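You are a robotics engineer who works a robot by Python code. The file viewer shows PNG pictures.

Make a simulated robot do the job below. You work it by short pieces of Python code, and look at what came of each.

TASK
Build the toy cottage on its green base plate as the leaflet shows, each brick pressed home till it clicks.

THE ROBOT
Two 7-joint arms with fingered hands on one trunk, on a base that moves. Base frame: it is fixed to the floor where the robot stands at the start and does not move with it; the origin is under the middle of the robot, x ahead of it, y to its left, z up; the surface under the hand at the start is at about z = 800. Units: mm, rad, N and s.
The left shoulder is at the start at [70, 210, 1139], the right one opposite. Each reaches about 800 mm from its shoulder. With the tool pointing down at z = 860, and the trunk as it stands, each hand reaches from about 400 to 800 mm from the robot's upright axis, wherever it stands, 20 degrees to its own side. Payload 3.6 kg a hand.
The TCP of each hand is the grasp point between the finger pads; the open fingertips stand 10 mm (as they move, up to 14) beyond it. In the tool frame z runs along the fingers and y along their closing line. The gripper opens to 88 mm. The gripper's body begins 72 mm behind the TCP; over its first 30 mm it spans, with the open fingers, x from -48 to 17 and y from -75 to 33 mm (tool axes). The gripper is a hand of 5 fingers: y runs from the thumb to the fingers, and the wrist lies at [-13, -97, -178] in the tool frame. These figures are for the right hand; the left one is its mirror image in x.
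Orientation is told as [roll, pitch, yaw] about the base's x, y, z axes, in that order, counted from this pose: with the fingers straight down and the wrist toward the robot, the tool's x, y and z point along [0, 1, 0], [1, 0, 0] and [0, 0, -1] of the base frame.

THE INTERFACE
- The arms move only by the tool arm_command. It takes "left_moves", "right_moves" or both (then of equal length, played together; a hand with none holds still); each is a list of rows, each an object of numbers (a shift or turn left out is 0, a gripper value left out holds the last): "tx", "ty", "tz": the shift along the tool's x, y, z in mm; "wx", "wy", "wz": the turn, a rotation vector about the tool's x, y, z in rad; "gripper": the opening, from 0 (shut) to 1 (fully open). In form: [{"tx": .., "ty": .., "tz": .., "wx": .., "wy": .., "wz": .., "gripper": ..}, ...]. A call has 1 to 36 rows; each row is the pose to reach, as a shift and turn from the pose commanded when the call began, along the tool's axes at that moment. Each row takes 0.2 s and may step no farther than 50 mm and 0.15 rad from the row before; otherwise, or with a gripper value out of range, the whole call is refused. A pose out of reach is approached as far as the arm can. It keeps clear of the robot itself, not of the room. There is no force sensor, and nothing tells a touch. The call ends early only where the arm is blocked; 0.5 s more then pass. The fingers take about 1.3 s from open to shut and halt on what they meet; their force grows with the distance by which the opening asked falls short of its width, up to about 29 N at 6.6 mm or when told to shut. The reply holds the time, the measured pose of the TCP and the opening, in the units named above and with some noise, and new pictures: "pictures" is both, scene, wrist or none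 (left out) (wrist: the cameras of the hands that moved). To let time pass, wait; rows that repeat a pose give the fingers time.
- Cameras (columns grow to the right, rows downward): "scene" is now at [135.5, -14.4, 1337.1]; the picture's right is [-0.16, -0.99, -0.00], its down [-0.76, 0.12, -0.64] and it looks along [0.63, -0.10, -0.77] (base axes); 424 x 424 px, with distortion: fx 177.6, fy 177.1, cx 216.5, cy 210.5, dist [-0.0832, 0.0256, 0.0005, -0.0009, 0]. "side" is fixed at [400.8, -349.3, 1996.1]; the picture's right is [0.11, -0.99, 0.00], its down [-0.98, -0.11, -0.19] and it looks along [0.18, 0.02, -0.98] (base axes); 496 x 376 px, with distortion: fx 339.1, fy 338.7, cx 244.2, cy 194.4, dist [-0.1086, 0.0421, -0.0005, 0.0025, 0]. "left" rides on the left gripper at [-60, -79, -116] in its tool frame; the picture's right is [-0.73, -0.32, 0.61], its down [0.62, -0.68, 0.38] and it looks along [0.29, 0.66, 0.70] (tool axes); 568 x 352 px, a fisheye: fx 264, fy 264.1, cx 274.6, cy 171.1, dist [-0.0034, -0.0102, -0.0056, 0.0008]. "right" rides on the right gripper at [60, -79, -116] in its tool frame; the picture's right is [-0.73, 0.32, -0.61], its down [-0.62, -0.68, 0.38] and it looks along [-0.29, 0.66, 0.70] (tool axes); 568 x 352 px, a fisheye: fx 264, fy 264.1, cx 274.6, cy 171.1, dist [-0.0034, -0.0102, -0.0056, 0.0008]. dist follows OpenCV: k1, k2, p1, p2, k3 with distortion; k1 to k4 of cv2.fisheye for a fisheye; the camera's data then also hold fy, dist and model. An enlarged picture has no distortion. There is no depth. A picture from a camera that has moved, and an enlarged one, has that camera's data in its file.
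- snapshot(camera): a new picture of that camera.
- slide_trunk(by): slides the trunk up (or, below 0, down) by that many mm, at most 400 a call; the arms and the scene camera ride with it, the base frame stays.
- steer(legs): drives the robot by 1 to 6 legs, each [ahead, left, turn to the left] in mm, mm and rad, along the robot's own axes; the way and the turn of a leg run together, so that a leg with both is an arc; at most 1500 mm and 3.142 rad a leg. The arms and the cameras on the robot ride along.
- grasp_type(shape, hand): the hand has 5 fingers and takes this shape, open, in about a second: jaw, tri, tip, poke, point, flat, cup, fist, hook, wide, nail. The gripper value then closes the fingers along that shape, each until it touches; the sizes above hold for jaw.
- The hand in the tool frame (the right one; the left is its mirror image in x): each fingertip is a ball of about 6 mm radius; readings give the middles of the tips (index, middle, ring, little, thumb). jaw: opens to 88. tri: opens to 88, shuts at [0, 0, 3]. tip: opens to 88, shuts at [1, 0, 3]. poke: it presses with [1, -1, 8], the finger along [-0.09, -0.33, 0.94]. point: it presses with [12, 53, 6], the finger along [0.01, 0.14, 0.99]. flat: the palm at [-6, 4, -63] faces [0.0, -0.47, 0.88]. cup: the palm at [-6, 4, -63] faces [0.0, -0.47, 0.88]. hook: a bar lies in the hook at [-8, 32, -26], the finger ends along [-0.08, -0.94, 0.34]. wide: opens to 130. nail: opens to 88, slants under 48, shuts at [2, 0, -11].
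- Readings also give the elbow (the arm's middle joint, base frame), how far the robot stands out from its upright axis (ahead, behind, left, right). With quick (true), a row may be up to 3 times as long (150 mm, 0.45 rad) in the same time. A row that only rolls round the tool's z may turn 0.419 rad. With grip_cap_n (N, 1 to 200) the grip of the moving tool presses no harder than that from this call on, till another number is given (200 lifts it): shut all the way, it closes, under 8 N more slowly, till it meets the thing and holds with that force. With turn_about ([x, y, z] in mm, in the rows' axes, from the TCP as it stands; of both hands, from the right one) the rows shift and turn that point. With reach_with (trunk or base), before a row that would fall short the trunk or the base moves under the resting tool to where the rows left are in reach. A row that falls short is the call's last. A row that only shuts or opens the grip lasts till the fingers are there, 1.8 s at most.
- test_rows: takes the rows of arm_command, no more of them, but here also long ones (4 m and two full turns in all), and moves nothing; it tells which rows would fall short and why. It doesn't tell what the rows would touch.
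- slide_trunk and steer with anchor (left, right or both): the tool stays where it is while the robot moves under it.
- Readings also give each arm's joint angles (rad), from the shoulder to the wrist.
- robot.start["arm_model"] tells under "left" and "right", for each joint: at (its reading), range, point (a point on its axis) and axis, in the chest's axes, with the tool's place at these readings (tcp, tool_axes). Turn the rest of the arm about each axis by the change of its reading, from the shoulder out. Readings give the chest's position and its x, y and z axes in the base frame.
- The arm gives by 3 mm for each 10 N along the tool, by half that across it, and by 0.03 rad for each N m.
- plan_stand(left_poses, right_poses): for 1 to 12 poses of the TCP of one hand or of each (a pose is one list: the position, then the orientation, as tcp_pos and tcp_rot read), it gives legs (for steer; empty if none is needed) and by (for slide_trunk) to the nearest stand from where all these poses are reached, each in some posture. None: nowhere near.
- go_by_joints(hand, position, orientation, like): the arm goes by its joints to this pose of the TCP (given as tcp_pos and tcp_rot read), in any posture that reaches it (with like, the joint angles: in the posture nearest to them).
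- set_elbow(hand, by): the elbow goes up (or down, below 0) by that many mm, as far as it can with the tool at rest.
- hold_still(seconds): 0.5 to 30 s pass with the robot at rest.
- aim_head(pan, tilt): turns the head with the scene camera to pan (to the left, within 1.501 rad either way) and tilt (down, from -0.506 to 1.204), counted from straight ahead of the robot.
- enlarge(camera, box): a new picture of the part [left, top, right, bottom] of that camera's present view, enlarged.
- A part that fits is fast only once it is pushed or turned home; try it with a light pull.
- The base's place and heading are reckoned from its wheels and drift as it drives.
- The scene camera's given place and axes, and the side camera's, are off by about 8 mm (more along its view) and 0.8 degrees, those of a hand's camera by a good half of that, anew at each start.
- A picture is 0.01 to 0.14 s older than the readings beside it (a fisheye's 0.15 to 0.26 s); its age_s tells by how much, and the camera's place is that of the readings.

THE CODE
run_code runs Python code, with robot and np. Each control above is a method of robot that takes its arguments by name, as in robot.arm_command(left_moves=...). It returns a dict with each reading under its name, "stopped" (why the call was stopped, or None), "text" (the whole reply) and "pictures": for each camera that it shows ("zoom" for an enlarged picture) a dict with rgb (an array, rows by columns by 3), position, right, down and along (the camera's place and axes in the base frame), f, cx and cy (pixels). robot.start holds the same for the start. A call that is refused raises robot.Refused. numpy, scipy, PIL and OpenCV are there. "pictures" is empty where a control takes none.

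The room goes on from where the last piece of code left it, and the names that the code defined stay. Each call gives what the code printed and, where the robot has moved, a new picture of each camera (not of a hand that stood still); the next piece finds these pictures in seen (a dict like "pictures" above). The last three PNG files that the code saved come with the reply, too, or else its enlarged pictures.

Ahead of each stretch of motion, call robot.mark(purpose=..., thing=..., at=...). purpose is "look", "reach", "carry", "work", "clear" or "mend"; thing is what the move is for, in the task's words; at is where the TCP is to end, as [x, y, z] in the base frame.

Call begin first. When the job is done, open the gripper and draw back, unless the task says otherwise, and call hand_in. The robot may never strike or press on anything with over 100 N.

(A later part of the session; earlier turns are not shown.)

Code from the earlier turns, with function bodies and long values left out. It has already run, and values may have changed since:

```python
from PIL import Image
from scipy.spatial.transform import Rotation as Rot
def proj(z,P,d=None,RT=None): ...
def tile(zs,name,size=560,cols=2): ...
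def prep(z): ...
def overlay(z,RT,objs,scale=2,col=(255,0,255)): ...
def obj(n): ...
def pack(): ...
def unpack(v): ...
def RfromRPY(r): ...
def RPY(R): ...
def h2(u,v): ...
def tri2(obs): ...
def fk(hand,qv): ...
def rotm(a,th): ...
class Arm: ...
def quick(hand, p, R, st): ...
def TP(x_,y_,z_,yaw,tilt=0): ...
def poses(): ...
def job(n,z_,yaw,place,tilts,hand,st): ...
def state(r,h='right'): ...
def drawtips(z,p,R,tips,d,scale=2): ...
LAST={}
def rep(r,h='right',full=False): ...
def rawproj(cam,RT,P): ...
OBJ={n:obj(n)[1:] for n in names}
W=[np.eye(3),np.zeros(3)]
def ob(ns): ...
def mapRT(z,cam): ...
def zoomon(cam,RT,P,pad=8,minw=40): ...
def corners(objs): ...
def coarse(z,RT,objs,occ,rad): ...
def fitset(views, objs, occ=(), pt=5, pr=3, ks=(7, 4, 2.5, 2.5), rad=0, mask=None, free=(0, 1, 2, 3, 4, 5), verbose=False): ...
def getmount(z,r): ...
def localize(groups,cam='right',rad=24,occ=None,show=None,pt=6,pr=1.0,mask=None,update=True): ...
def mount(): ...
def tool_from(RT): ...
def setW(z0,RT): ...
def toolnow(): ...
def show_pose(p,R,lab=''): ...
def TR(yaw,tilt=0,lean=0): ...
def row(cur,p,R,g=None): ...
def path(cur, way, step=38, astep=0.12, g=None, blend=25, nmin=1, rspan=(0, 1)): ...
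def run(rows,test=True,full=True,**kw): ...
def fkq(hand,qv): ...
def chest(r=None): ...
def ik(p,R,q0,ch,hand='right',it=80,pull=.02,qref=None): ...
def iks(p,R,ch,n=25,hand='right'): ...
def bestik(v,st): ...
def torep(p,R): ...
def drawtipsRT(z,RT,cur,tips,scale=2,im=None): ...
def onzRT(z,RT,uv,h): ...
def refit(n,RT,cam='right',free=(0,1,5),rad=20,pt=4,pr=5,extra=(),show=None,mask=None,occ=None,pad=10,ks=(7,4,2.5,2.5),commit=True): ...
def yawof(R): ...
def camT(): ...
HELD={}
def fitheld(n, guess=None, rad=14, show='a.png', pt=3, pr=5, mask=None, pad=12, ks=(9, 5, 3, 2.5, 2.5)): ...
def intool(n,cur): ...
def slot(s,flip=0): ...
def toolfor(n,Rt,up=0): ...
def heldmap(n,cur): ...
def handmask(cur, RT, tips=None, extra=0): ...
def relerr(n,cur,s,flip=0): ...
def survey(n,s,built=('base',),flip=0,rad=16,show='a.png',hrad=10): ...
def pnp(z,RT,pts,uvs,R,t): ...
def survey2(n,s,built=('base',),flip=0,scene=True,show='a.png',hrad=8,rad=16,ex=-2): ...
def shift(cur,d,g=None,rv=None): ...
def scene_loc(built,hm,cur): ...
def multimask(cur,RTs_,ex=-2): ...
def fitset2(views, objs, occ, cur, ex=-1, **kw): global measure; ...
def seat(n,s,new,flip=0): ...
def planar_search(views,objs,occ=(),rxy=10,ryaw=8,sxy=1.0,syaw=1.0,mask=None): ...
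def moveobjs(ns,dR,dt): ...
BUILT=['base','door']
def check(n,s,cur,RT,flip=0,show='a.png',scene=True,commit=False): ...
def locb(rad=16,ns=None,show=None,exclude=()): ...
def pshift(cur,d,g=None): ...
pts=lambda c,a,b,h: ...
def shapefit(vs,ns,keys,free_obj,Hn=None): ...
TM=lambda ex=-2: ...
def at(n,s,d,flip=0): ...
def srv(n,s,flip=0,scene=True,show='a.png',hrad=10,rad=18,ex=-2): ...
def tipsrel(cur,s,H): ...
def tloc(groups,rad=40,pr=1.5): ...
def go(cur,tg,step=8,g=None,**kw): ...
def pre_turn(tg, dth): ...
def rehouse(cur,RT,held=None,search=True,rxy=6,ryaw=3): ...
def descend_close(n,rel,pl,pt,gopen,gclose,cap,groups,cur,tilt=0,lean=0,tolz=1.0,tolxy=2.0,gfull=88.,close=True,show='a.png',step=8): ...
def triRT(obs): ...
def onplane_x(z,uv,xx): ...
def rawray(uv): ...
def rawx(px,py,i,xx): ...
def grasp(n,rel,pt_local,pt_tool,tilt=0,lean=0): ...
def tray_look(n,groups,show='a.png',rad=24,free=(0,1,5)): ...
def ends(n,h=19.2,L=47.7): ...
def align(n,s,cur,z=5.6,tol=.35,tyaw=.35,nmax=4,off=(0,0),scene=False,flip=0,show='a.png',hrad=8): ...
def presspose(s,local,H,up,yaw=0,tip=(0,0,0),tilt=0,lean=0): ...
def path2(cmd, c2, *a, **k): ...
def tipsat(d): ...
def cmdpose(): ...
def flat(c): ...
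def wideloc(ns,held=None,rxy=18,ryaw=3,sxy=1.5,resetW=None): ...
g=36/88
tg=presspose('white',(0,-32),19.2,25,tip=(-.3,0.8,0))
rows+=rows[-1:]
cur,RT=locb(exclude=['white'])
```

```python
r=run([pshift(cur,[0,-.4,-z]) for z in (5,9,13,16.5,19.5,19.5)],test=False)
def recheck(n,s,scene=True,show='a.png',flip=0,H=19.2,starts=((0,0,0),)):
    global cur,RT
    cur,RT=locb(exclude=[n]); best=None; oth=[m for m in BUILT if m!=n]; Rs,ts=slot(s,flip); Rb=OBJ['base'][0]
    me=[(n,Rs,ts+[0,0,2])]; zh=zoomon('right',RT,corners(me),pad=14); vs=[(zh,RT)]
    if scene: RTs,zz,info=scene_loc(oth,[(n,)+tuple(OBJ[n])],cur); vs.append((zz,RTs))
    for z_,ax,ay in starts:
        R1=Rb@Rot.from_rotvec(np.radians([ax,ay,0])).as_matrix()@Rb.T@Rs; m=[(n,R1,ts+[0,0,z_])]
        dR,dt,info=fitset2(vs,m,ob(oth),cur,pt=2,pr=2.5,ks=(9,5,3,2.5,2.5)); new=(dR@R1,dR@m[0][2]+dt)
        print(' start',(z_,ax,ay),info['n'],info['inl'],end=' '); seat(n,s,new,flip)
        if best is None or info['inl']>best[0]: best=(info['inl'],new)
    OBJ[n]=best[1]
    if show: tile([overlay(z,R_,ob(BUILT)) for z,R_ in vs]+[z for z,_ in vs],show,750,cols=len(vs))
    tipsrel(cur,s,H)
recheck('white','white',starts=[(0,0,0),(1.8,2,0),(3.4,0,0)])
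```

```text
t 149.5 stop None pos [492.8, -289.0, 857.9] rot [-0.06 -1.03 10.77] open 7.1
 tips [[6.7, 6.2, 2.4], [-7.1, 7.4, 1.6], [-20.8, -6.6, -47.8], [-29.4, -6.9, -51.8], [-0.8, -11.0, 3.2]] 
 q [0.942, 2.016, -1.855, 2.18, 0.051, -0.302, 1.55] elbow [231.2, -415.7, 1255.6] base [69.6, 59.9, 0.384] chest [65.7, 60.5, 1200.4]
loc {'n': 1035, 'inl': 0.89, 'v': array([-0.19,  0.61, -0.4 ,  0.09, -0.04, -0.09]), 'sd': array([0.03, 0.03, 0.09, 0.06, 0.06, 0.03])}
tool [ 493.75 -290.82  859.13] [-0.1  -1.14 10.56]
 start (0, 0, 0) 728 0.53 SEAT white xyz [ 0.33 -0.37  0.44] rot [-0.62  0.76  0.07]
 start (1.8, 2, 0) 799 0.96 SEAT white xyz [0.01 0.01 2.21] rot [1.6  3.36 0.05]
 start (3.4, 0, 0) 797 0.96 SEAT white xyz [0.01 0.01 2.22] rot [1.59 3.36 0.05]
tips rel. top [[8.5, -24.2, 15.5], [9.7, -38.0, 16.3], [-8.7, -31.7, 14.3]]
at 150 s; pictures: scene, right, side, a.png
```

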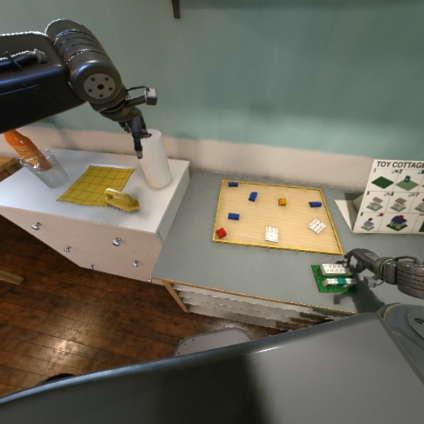

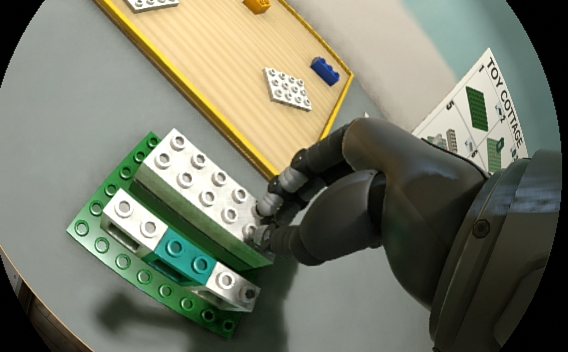

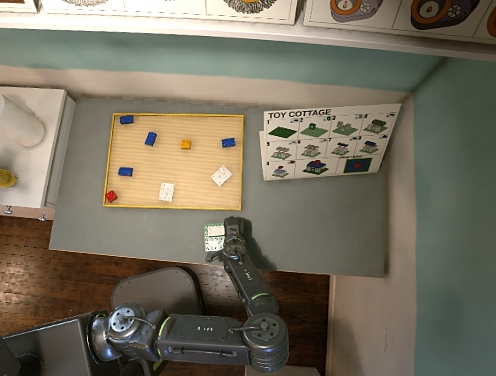

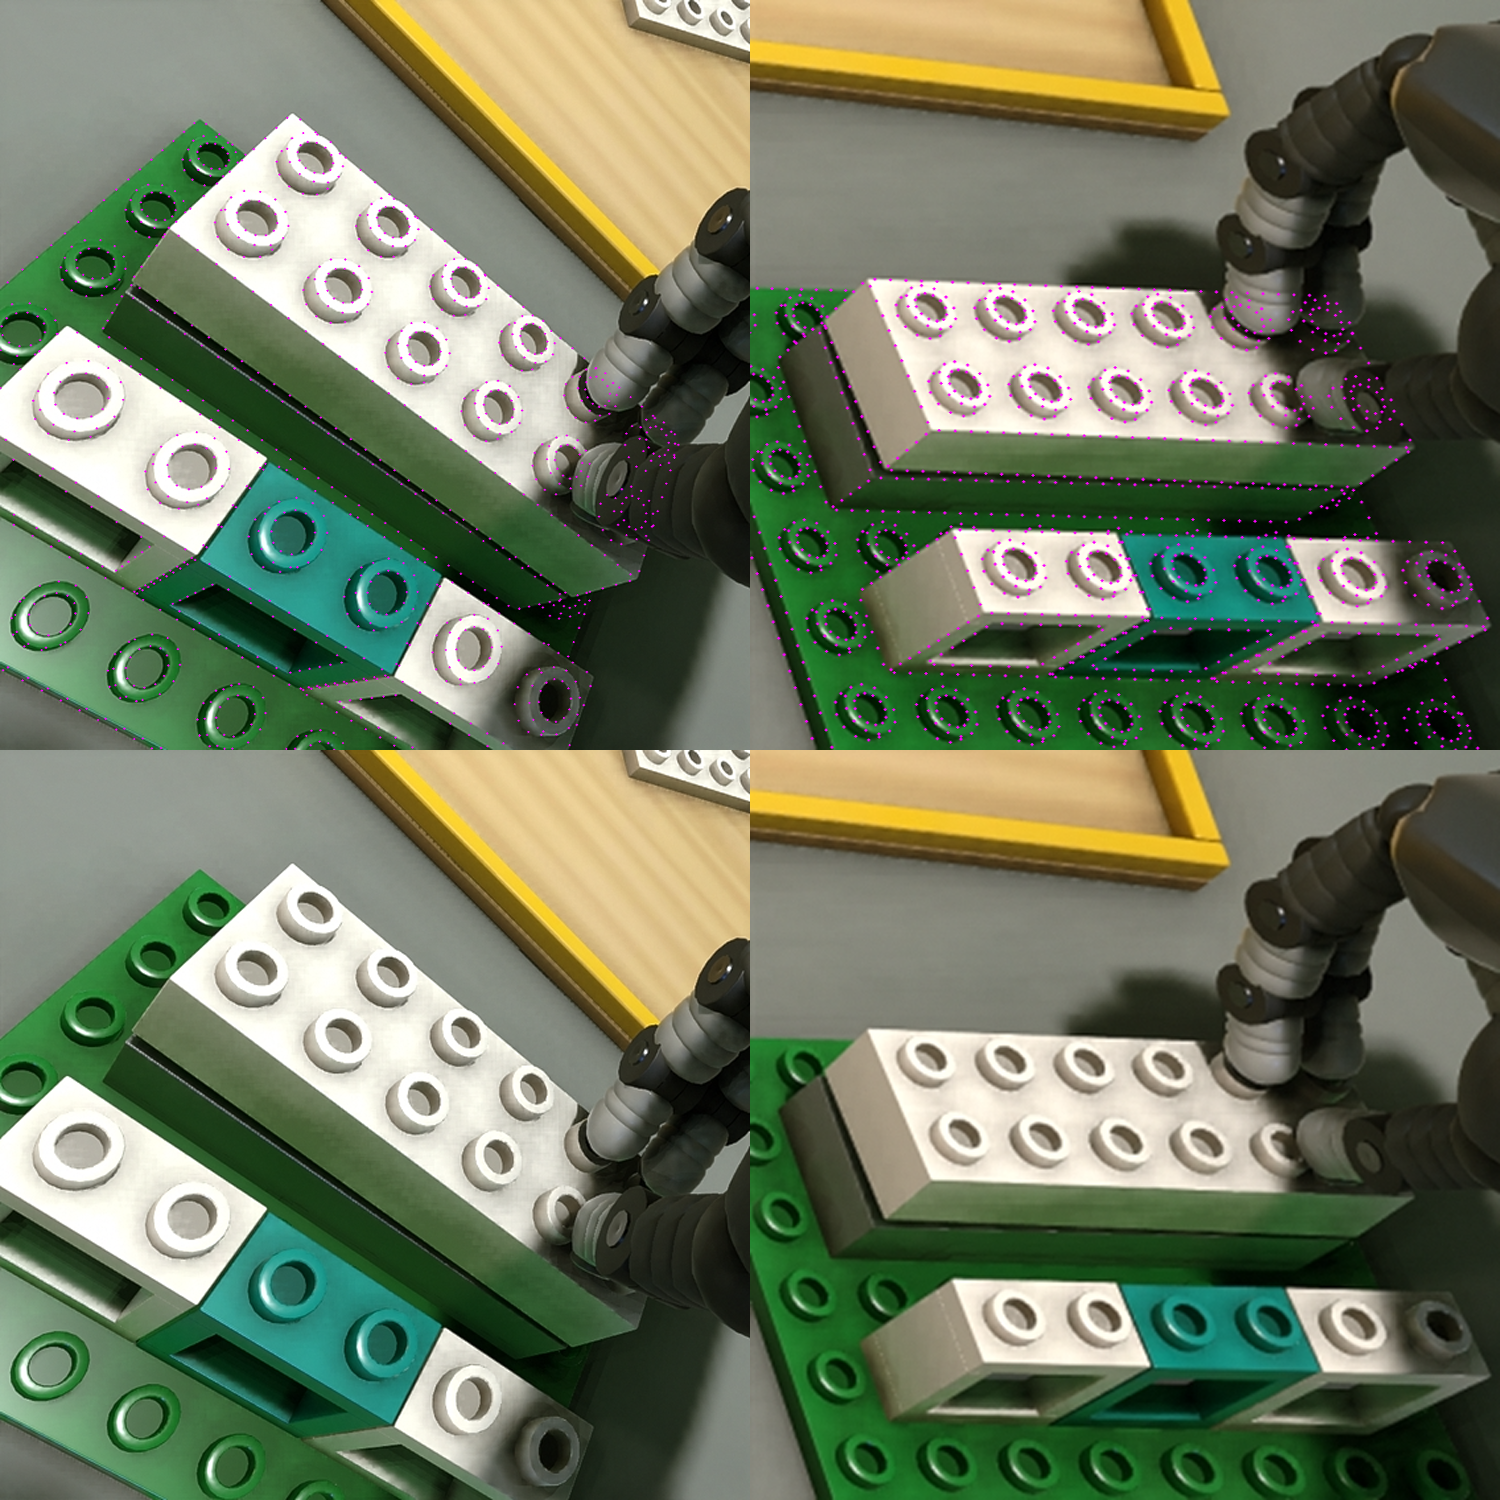

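```python
rows=[pshift(cur,[0,0,z]) for z in (5,10,15,20)]+[pshift(cur,[0,y,z]) for y,z in ((8,23),(20,23),(32,22),(39.5,20),(39.5,20))]
r=run(rows,test=False)
recheck('white','white',starts=[(2.2,1.6,3.3)],scene=False)
```

```text
t 151.9 stop None pos [482.6, -250.9, 867.5] rot [-0.29 -0.11 10.83] open 7.8
 tips [[7.2, 9.3, 3.0], [-6.9, 9.1, 3.6], [-20.8, -6.6, -47.8], [-29.4, -6.9, -51.8], [0.2, -9.8, 2.8]] 
 q [0.895, 2.004, -1.792, 2.325, 0.093, -0.454, 1.538] elbow [237.6, -414.5, 1258.9] base [69.6, 59.9, 0.384] chest [70.1, 58.3, 1201.2]
loc {'n': 1125, 'inl': 0.89, 'v': array([ 0.34, -0.16, -1.53,  0.11, -0.01,  0.1 ]), 'sd': array([0.03, 0.03, 0.08, 0.05, 0.05, 0.03])}
tool [ 483.78 -253.07  867.87] [-0.3  -0.2  10.69]
 start (2.2, 1.6, 3.3) 267 0.94 SEAT white xyz [ 0.06 -0.1   2.12] rot [ 1.39  3.34 -0.  ]
tips rel. top [[8.7, 15.3, 23.5], [8.5, 1.2, 22.9], [-10.4, 8.2, 23.6]]
at 152 s; pictures: scene, right, side, a.png
```

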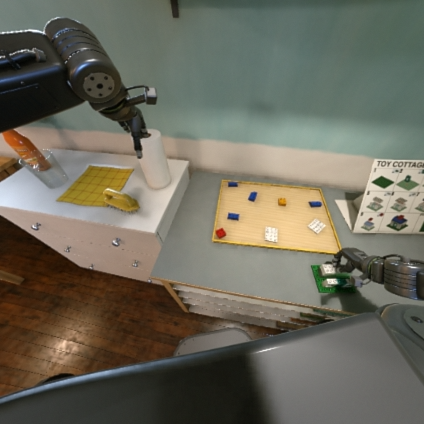

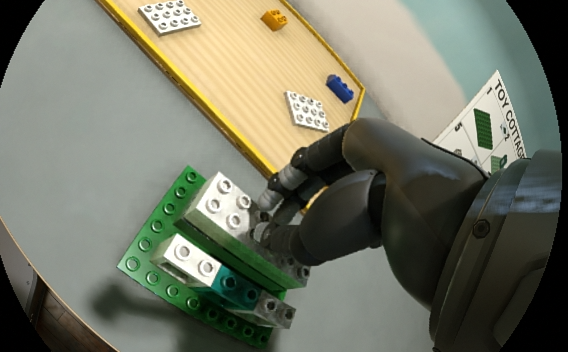

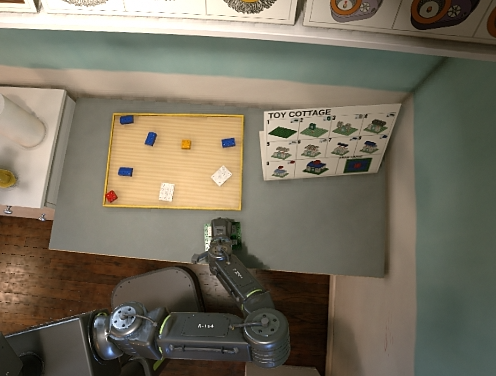

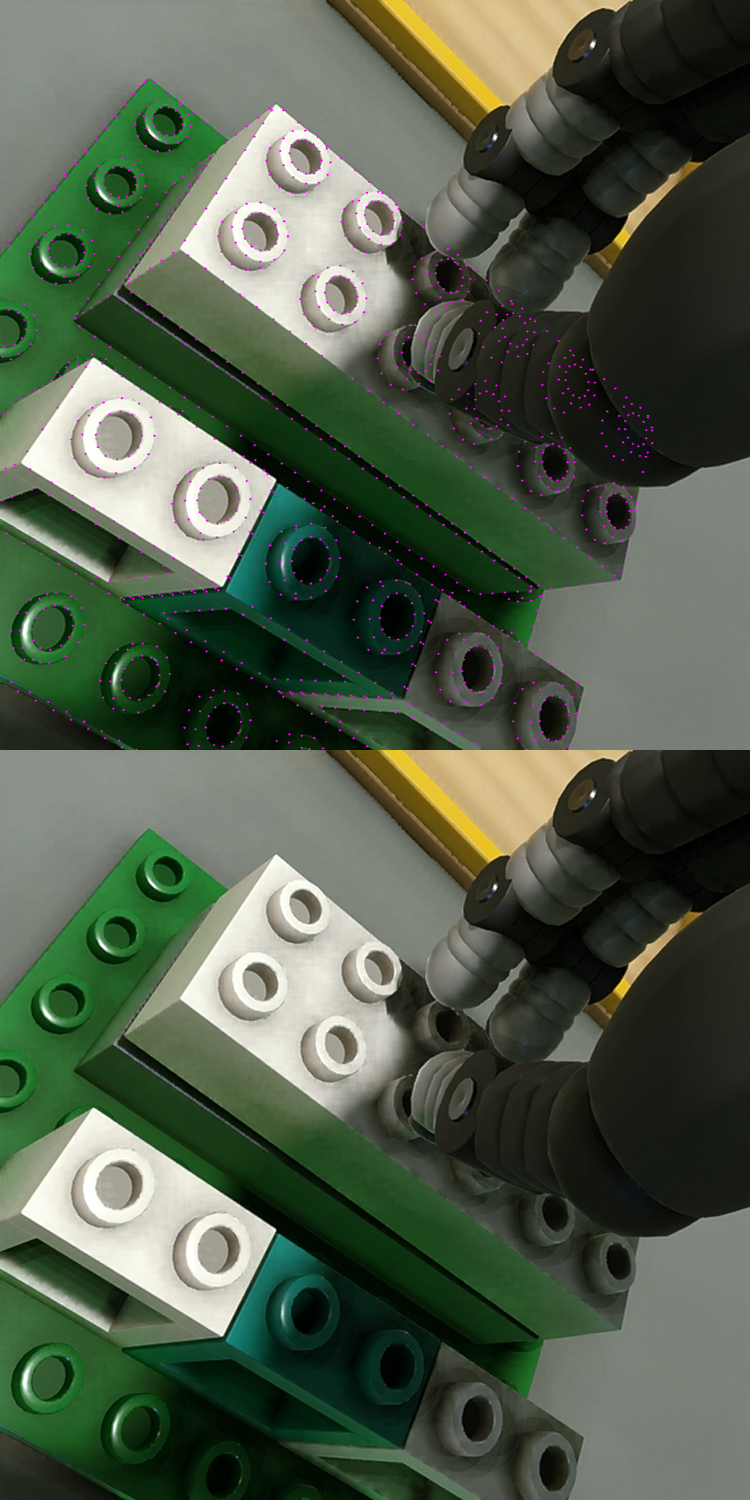

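```python
r=run([pshift(cur,[.8,0,-z]) for z in (5,9,13,16.5,20,22.5,22.5)],test=False)
recheck('white','white',starts=[(0,0,0),(1.2,1.2,0),(2.2,1.6,3.3)])
```

```text
t 153.8 stop None pos [480.1, -251.6, 855.4] rot [-0.29 -0.34 11.  ] open 7.2
 tips [[6.7, 4.9, 1.5], [-8.1, 4.2, 2.0], [-21.0, -6.6, -52.1], [-29.6, -6.0, -57.4], [0.0, -5.3, 0.3]] 
 q [0.935, 1.967, -1.861, 2.29, 0.031, -0.456, 1.58] elbow [244.4, -411.4, 1251.7] base [69.5, 59.9, 0.384] chest [64.2, 60.7, 1201.6]
loc {'n': 1073, 'inl': 0.9, 'v': array([ 1.94,  0.32,  1.57, -0.27,  0.27,  0.29]), 'sd': array([0.03, 0.03, 0.07, 0.05, 0.05, 0.03])}
tool [ 478.14 -252.87  855.72] [-0.15 -0.59 10.29]
 start (0, 0, 0) 382 0.95 SEAT white xyz [ 0.15 -0.15 -0.11] rot [-0.1  -0.36  0.1 ]
 start (1.2, 1.2, 0) 382 0.95 SEAT white xyz [ 0.14 -0.14 -0.1 ] rot [-0.09 -0.35  0.1 ]
 start (2.2, 1.6, 3.3) 377 0.55 SEAT white xyz [-1.13  0.37  1.22] rot [1.85 4.83 0.4 ]
tips rel. top [[-1.2, 16.0, 12.9], [-2.0, 1.2, 12.4], [-11.5, 9.3, 14.0]]
at 154 s; pictures: scene, right, left, side, a.png
```

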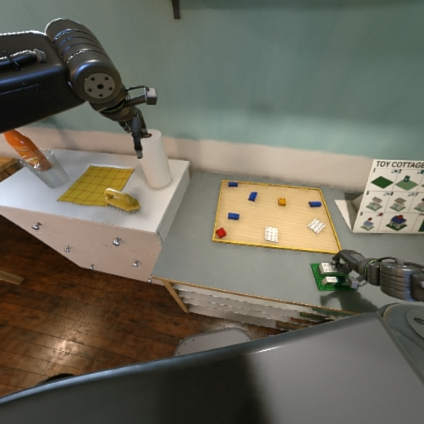

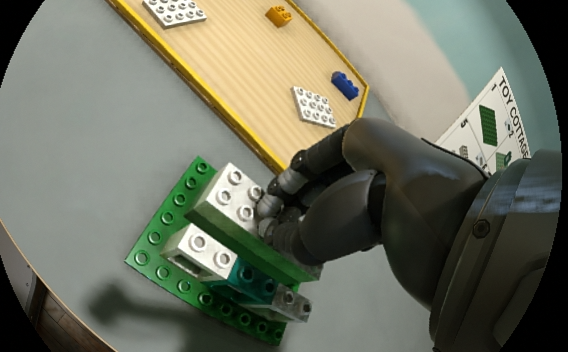

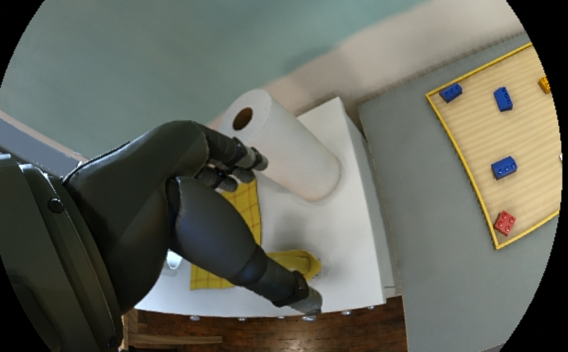

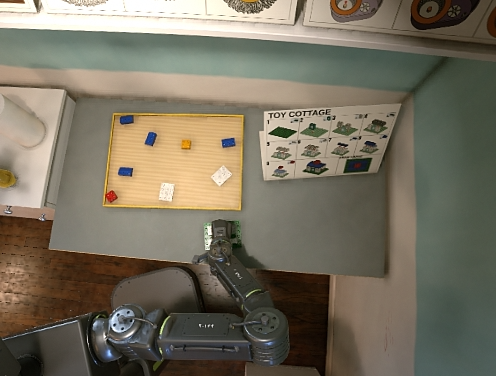

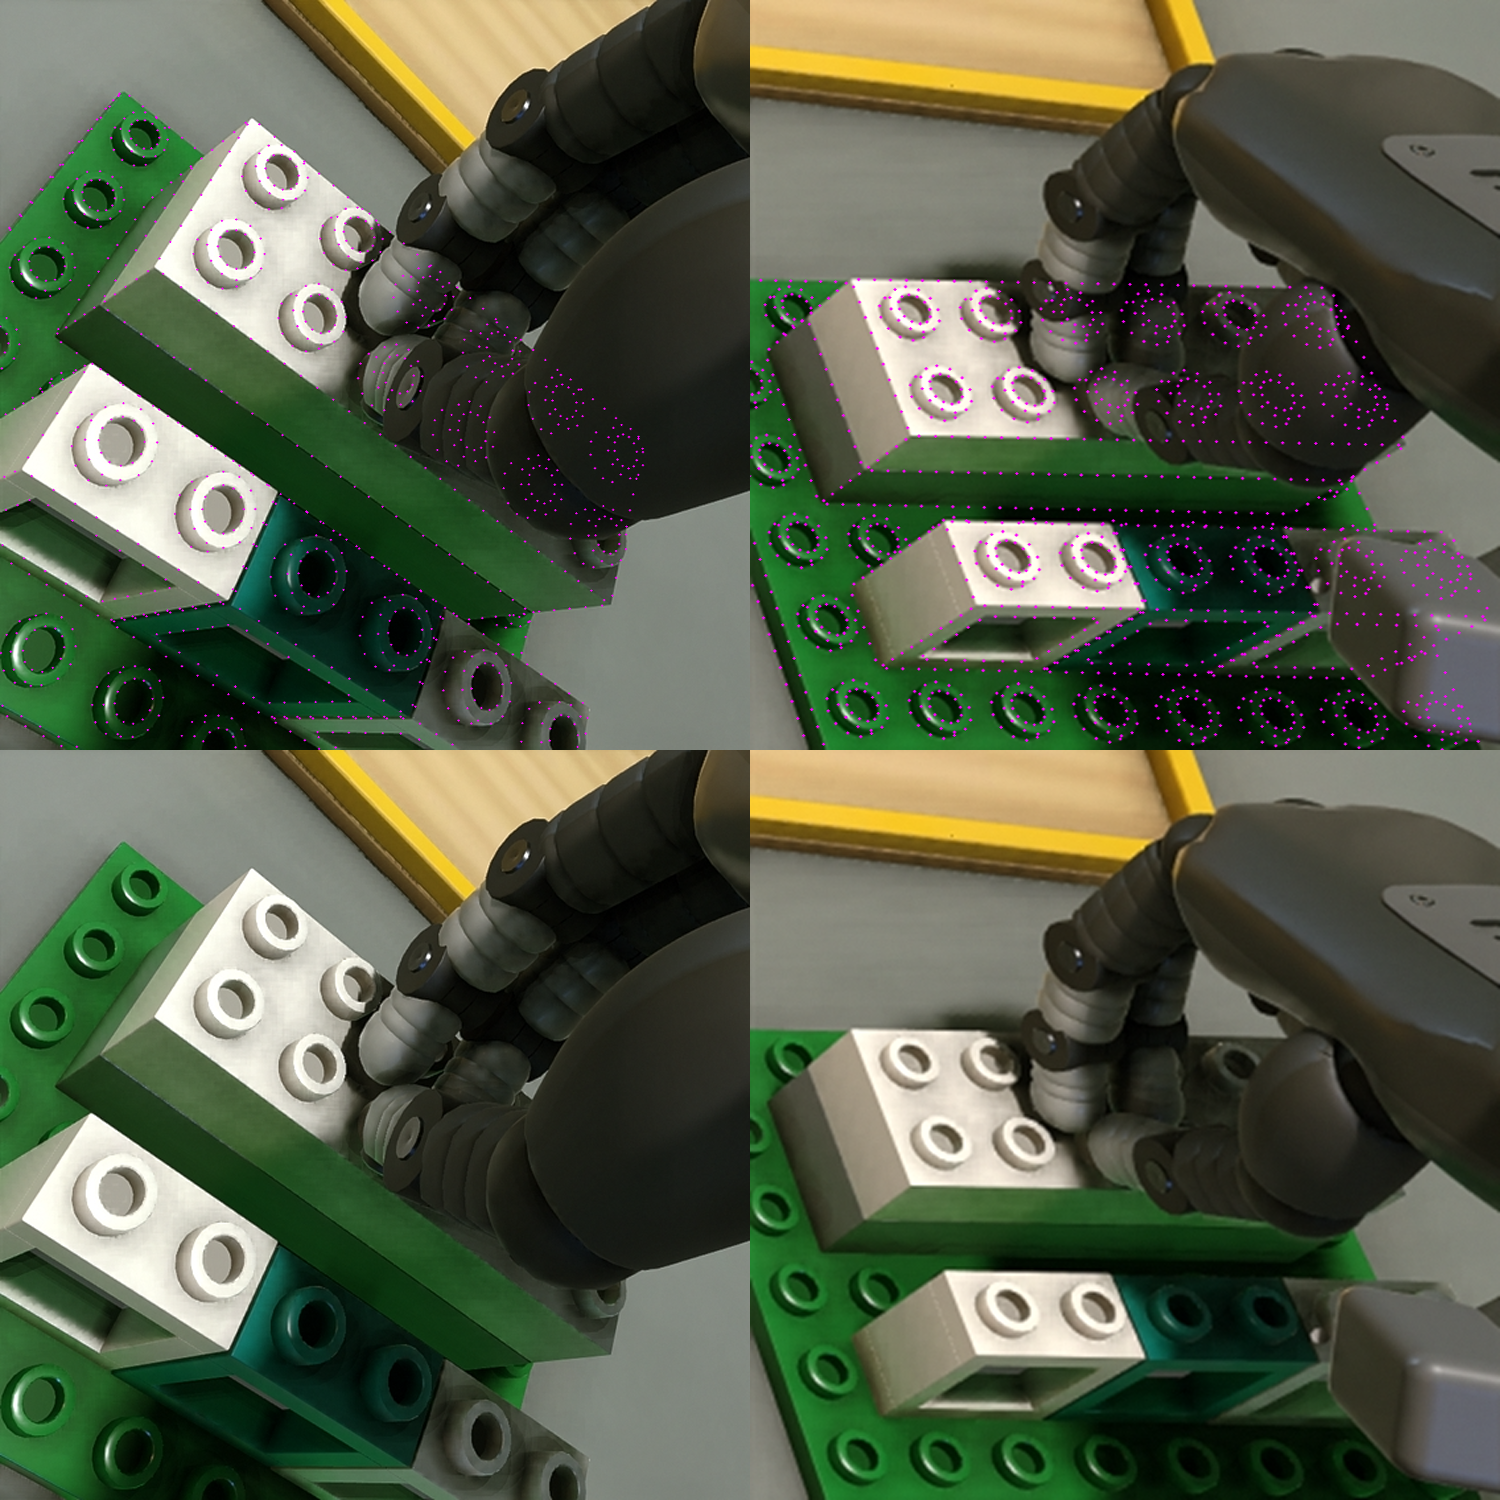

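```python
OBJ['white']=slot('white')
def leave(cur,way,unload=True,g=None,step=42,astep=.135,rspan=(.1,.97),blend=30,up=12,test=True):
    cmd=cmdpose(); show_pose(*cmd,'cmd'); od=max(0,cur[0][2]-cmd[0][2]); rows=[]
    n=int(np.ceil(od/6)) if od>2 else 0
    for i in range(n): rows.append(row(cmd,cmd[0]+[0,0,od*(i+1)/n],cmd[1]))
    c2=(cmd[0]+[0,0,od+up],cmd[1]); rows.append(row(cmd,*c2))
    rows+=path2(cmd,c2,way,step=step,astep=astep,rspan=rspan,blend=blend,g=g); rows+=rows[-1:]
    if test: print(len(rows),robot.test_rows(right_moves=rows)['text'][:400])
    return rows
plP=[0,0,6.4]; ptP=np.array([0.,1.2,6.9])
tg=grasp('plA',0,plP,ptP); hov=(tg[0]+[0,0,40],tg[1])
rows=leave(cur,[cur[0]+[8,15,30],hov[0]+[-15,-35,22],hov],g=(6/88,70/88,.05,.8))
robot.mark(purpose='reach',thing='white 3x4 plate',at=[round(float(v),1) for v in W[0].T@(tg[0]-W[1])])
r=run(rows,test=False)
cur,RT=tray_look('plA',[['plA'],['orange'],['s1'],['s3']],rad=30,show='a.png')
```

```text
cmd [ 482.61 -252.28  843.43] [-0.06 -0.84 10.45]
13 every row is in reach
right fingertips at the last pose, as now bent (base frame): [[609.0, -34.0, 853.0], [608.0, -49.0, 853.0], [597.0, -62.0, 907.0], [597.0, -71.0, 912.0], [598.0, -41.0, 855.0]]
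t 157.1 stop None pos [603.6, -39.0, 853.5] rot [-0.23  0.57 -0.8 ] open 72.4
 tips [[6.4, 40.9, 3.9], [-7.4, 41.4, 2.9], [-21.9, -5.8, -46.1], [-29.5, -7.3, -52.2], [0.6, -42.1, 2.9]] 
 q [0.932, 1.168, -1.429, 2.108, 0.459, -1.255, 1.566] elbow [420.3, -315.2, 1117.4] base [69.5, 59.9, 0.384] chest [69.6, 58.7, 1204.1]
loc {'n': 939, 'inl': 0.86, 'v': array([ 0.37, -2.2 ,  2.07,  0.28, -0.51, -0.23]), 'sd': array([0.03, 0.02, 0.03, 0.02, 0.01, 0.01])}
tool [603.66 -41.11 855.28] [-0.25  0.88 -1.13]
plA [604.36 -43.56 802.68] [ 0.    0.   -1.34] {'n': 415, 'inl': 0.85, 'v': array([-0.02,  0.04,  0.  ,  0.  ,  0.  , -0.04]), 'sd': array([0.02, 0.02, 0.  , 0.  , 0.  , 0.06])}
at 157 s; pictures: scene, right, left, side, a.png
```

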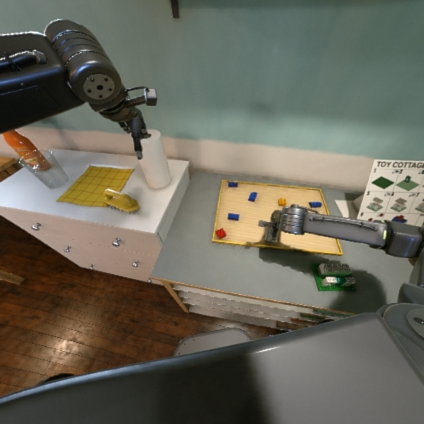

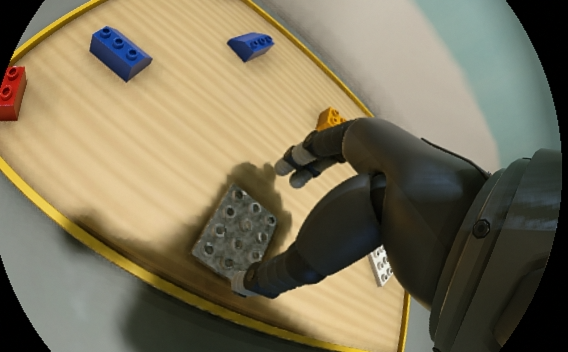

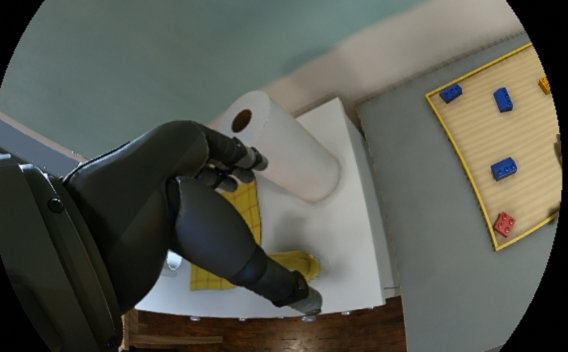

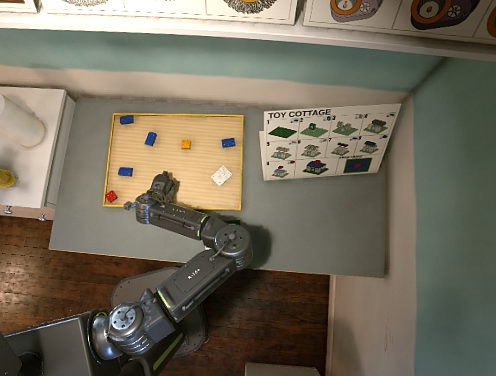

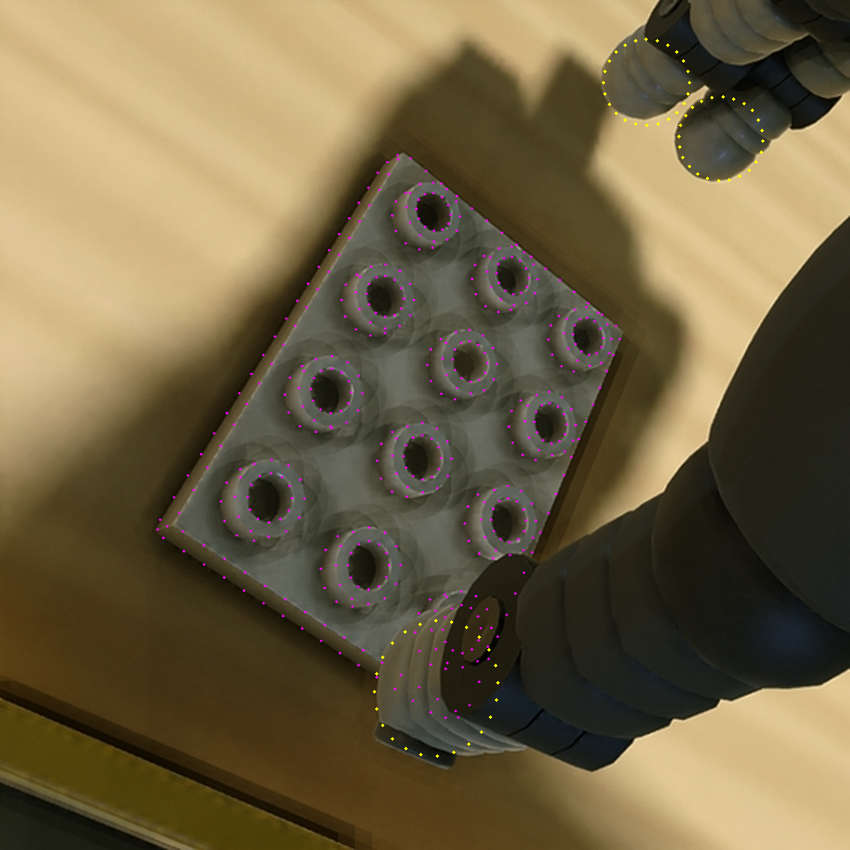

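```python
P=np.array([[x,y,812.] for x in (545,550,555,560) for y in np.arange(-90,0,2.)])
z=zoomon('right',RT,np.vstack([P,corners(ob(['plA']))]),pad=6); uv=proj(z,P,RT=RT); im=z['rgb'].copy()
import cv2
for (u,v),p in zip(uv,P): cv2.circle(im,(int(round(u)),int(round(v))),1,{545:(255,0,0),550:(0,255,0),555:(0,255,255),560:(255,0,255)}[int(p[0])],-1)
Image.fromarray(im).save('a.png')
```

```text
at 157 s; pictures: a.png
```

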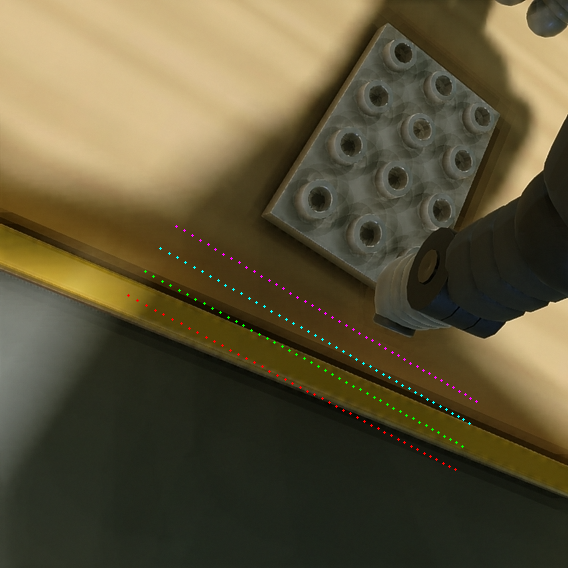

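```python
cur=descend_close('plA',0,plP,np.array([0.,1.0,7.6]),70,50,9,[['plA'],['s1'],['s3']],cur,step=12,tolz=3,tolxy=3,close=False)
RT=LAST['RT']; tips=np.array(LAST['r']['right_fingertips']); print(tips[[0,1,4]])
```

```text
t 158.6 stop None pos [602.2, -42.8, 816.7] rot [ 0.06 -0.17 -1.2 ] open 73.1
loc {'n': 783, 'inl': 0.84, 'v': array([-0.9 ,  1.12,  0.27, -0.  ,  0.13,  0.13]), 'sd': array([0.03, 0.02, 0.02, 0.02, 0.01, 0.01])}
tool [602.44 -45.08 819.09] [-0.01 -0.13 -1.59]
plA [604.33 -43.54 802.68] [ 0.    0.   -1.37] {'n': 403, 'inl': 0.82, 'v': array([-0.03,  0.02,  0.  ,  0.  ,  0.  , -0.03]), 'sd': array([0.02, 0.02, 0.  , 0.  , 0.  , 0.06])}
miss in tool [1.59 0.83 2.41]
[[  6.4  40.9   3.9]
 [ -7.4  41.4   2.9]
 [  0.6 -42.1   2.9]]
at 159 s; pictures: scene, right, side, b.png
```

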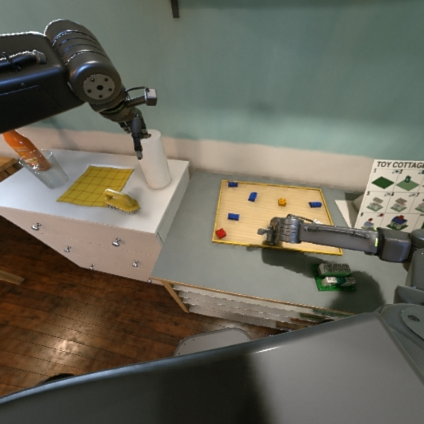

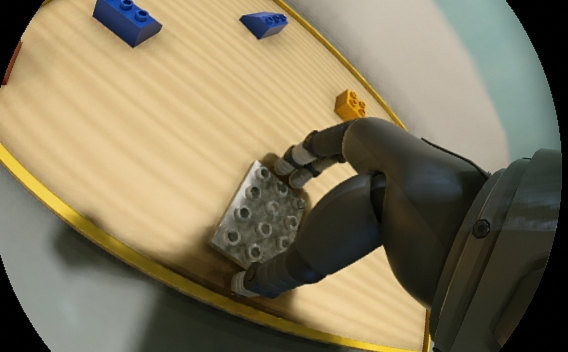

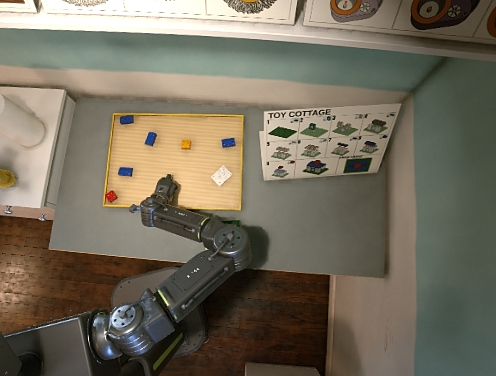

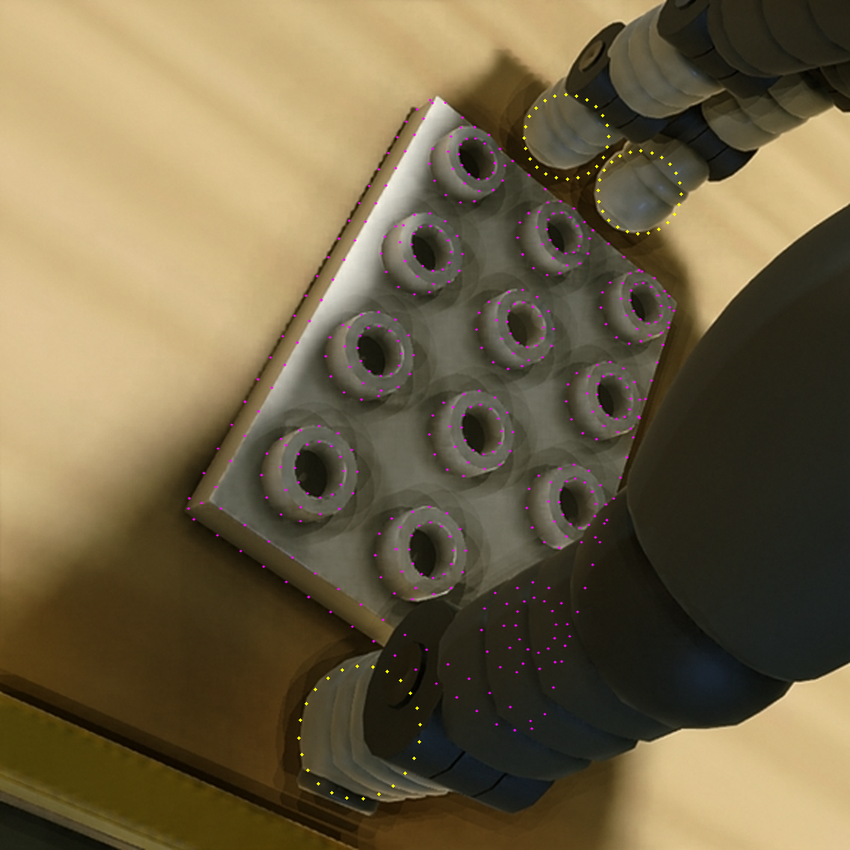

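```python
r=run([dict(tx=1.5,ty=.8,tz=3),dict(tx=1.5,ty=.8,tz=4.6),dict(tx=1.5,ty=.8,tz=4.6)],test=False)
cur,RT=tray_look('plA',[['plA'],['s1'],['s3']],rad=12,show='b.png')
print('top in tool',(OBJ['plA'][1]+[0,0,6.4]-cur[0])@cur[1]); c=cmdpose(); show_pose(*c,'cmd')
```

```text
t 159.7 stop None pos [603.4, -40.6, 815.9] rot [ 0.17 -0.17 -1.2 ] open 67.1
 tips [[7.8, 35.0, 4.0], [-7.2, 36.4, 1.7], [-21.5, -6.3, -49.9], [-30.0, -7.4, -55.3], [-0.1, -37.9, 3.4]] 
 q [0.853, 1.126, -1.45, 2.026, 0.353, -1.187, 1.623] elbow [416.8, -309.3, 1101.7] base [69.5, 59.9, 0.384] chest [67.9, 59.2, 1203.0]
loc {'n': 729, 'inl': 0.74, 'v': array([ 1.42, -0.78, -0.58,  0.28, -0.03, -0.15]), 'sd': array([0.03, 0.02, 0.03, 0.03, 0.01, 0.01])}
tool [603.4  -42.99 817.16] [-0.17 -0.08 -1.54]
plA [604.22 -43.71 802.68] [ 0.    0.   -1.87] {'n': 353, 'inl': 0.75, 'v': array([-0.12, -0.17,  0.  ,  0.  ,  0.  , -0.5 ]), 'sd': array([0.03, 0.02, 0.  , 0.  , 0.  , 0.06])}
top in tool [-0.67  0.82  8.08]
cmd [602.84 -43.08 812.56] [-0.36 -0.22 -1.23]
at 160 s; pictures: scene, right, side, b.png
```

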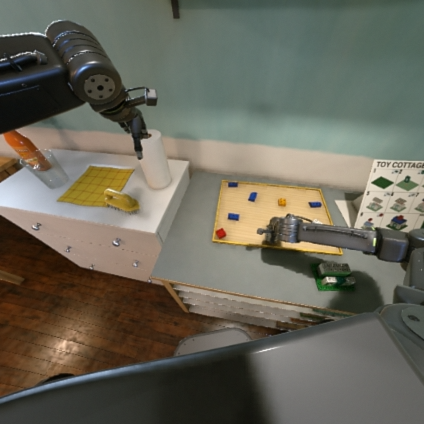

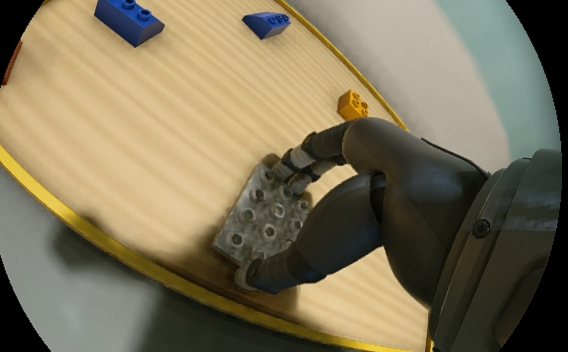

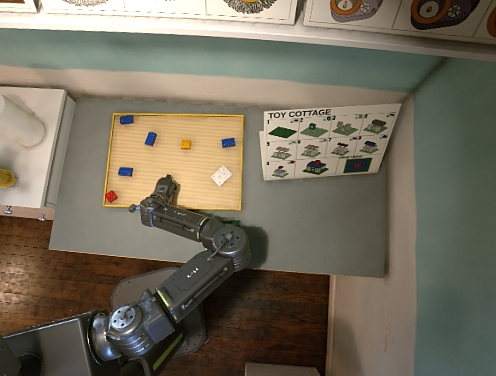

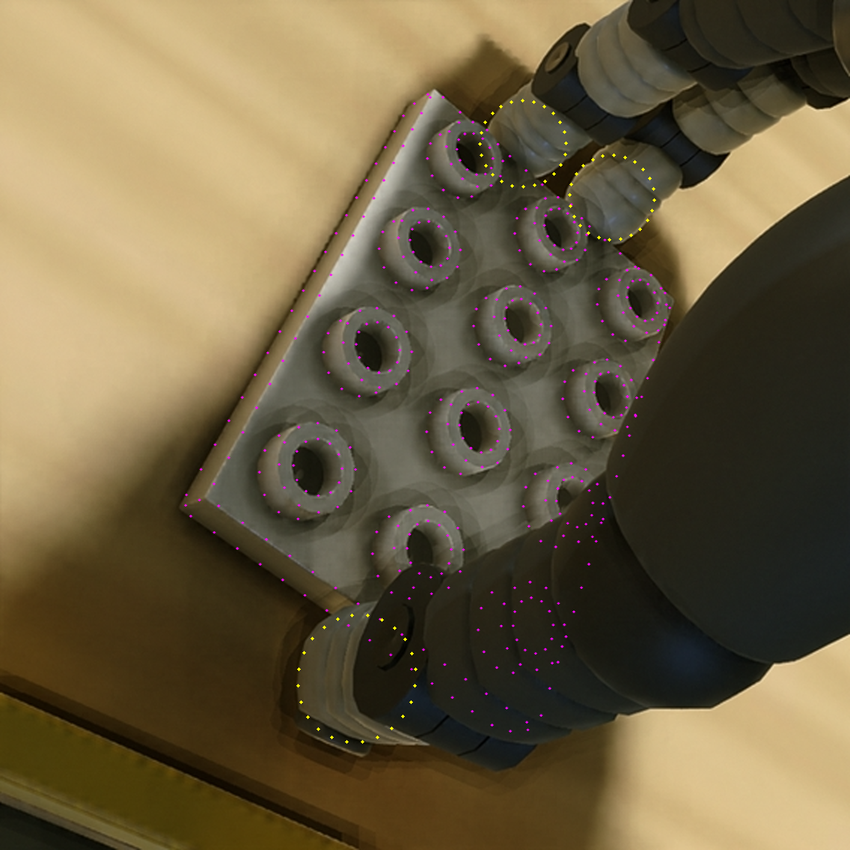

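```python
r=run([dict(gripper=50/88)]*2,test=False,grip_cap_n=8)
fitheld('plA',intool('plA',cur),rad=20,mask=TM(),show=None); print('top in tool',HELD['plA'][1]+HELD['plA'][0]@plP)
robot.mark(purpose='carry',thing='white 3x4 plate',at=[round(float(v),1) for v in W[0].T@(at('plA','plR',(0,0,0))[0]-W[1])])
r=run([dict(tz=-z) for z in (3,6,10,10)],test=False)
fitheld('plA',rad=20,mask=TM(),show='a.png'); print('top in tool',HELD['plA'][1]+HELD['plA'][0]@plP)
```

```text
t 160.4 stop None pos [604.6, -41.0, 815.8] rot [ 0.17 -0.29 -1.09] open 61.8
 tips [[7.8, 35.0, 4.0], [-7.7, 34.9, 3.2], [-21.5, -4.5, -53.8], [-29.0, -4.3, -58.3], [0.1, -37.3, 3.3]] 
 q [0.852, 1.126, -1.45, 2.025, 0.351, -1.187, 1.623] elbow [416.8, -309.3, 1101.7] base [69.6, 59.9, 0.384] chest [68.3, 59.3, 1203.0]
held plA t [-0.4   0.27 13.35] zaxis [0.007, 0.014, -1.0] {'n': 390, 'inl': 0.79, 'v': array([ 0.28, -0.5 , -1.13,  0.73, -0.55,  0.09]), 'sd': array([0.08, 0.12, 0.16, 0.14, 0.14, 0.07])}
top in tool [-0.36  0.36  6.96]
t 161.7 stop None pos [604.4, -43.7, 821.4] rot [ 0.06 -0.17 -1.2 ] open 56.4
 tips [[7.3, 32.0, 4.5], [-8.5, 34.4, 4.3], [-21.2, -4.4, -55.5], [-30.6, -4.7, -58.4], [-0.3, -33.9, 3.0]] 
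 q [0.859, 1.138, -1.443, 2.044, 0.363, -1.201, 1.616] elbow [418.8, -311.5, 1105.4] base [69.6, 59.9, 0.384] chest [68.5, 58.7, 1202.8]
held plA t [ 1.59  0.86 15.02] zaxis [0.006, 0.037, -0.999] {'n': 361, 'inl': 0.54, 'v': array([1.99, 0.67, 1.67, 1.33, 0.04, 0.47]), 'sd': array([0.11, 0.16, 0.22, 0.2 , 0.19, 0.09])}
top in tool [1.63 1.1  8.63]
at 162 s; pictures: scene, right, side, a.png
```

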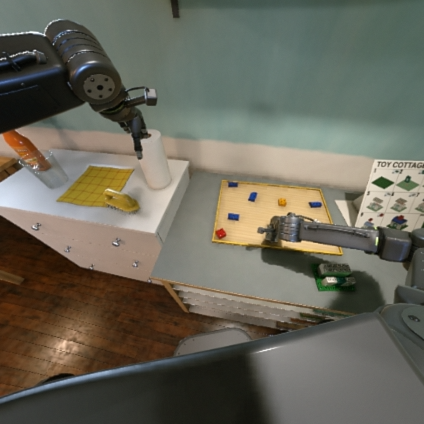

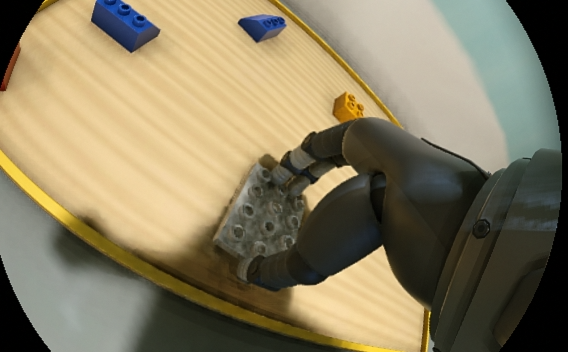

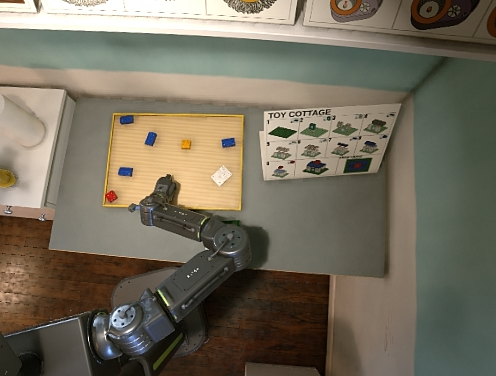

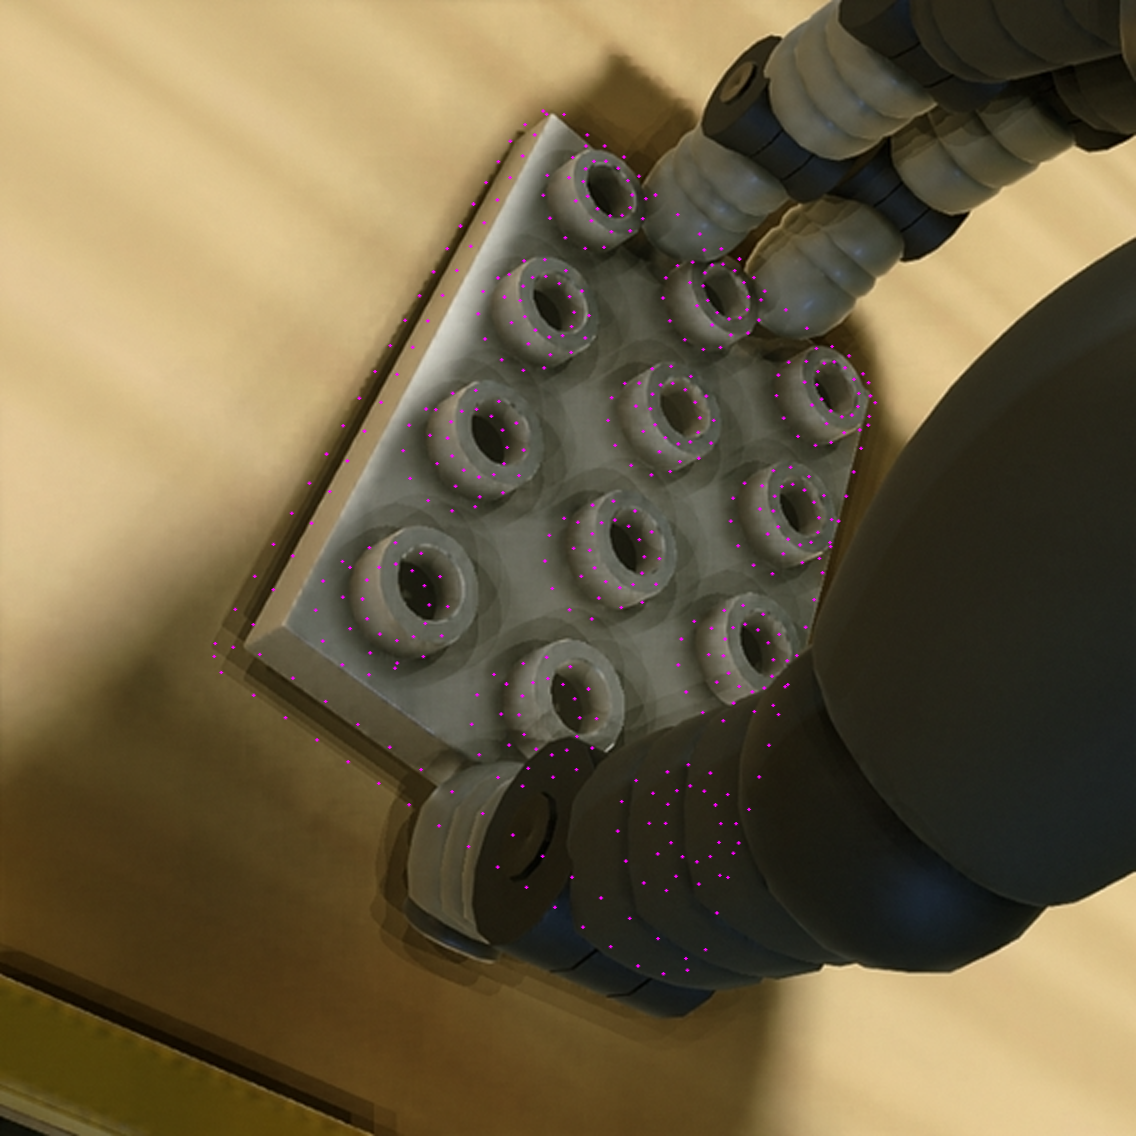

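```python
cur,RT=tray_look('plA',[['plA'],['s1'],['s3']],rad=14,show='b.png')
print('top in tool',(OBJ['plA'][1]+[0,0,6.4]-cur[0])@cur[1])
z0=robot.snapshot(camera='scene')['pictures']['scene']; RTs=mapRT(z0,'scene')
zs=zoomon('scene',RTs,corners(ob(['plA'])),pad=4); Image.fromarray(zs['rgb']).resize((1000,1000),Image.LANCZOS).save('a.png')
import os,glob; fs=sorted(glob.glob('*.png'),key=os.path.getmtime); print(os.getcwd(),len(fs),fs[-5:])
```

```text
loc {'n': 668, 'inl': 0.59, 'v': array([ 0.42,  0.59,  1.09, -1.48,  0.51, -0.24]), 'sd': array([0.04, 0.02, 0.04, 0.03, 0.02, 0.02])}
tool [603.37 -45.28 819.69] [ 1.22 -0.48 -1.3 ]
plA [605.72 -44.39 802.68] [ 0.   0.  -2.3] {'n': 336, 'inl': 0.49, 'v': array([ 1.51, -0.68,  0.  ,  0.  ,  0.  , -0.43]), 'sd': array([0.04, 0.03, 0.  , 0.  , 0.  , 0.08])}
top in tool [ 0.71  2.24 10.65]
/workdir/runs/start0 3 ['c.png', 'b.png', 'a.png']
at 162 s; pictures: b.png, a.png
```

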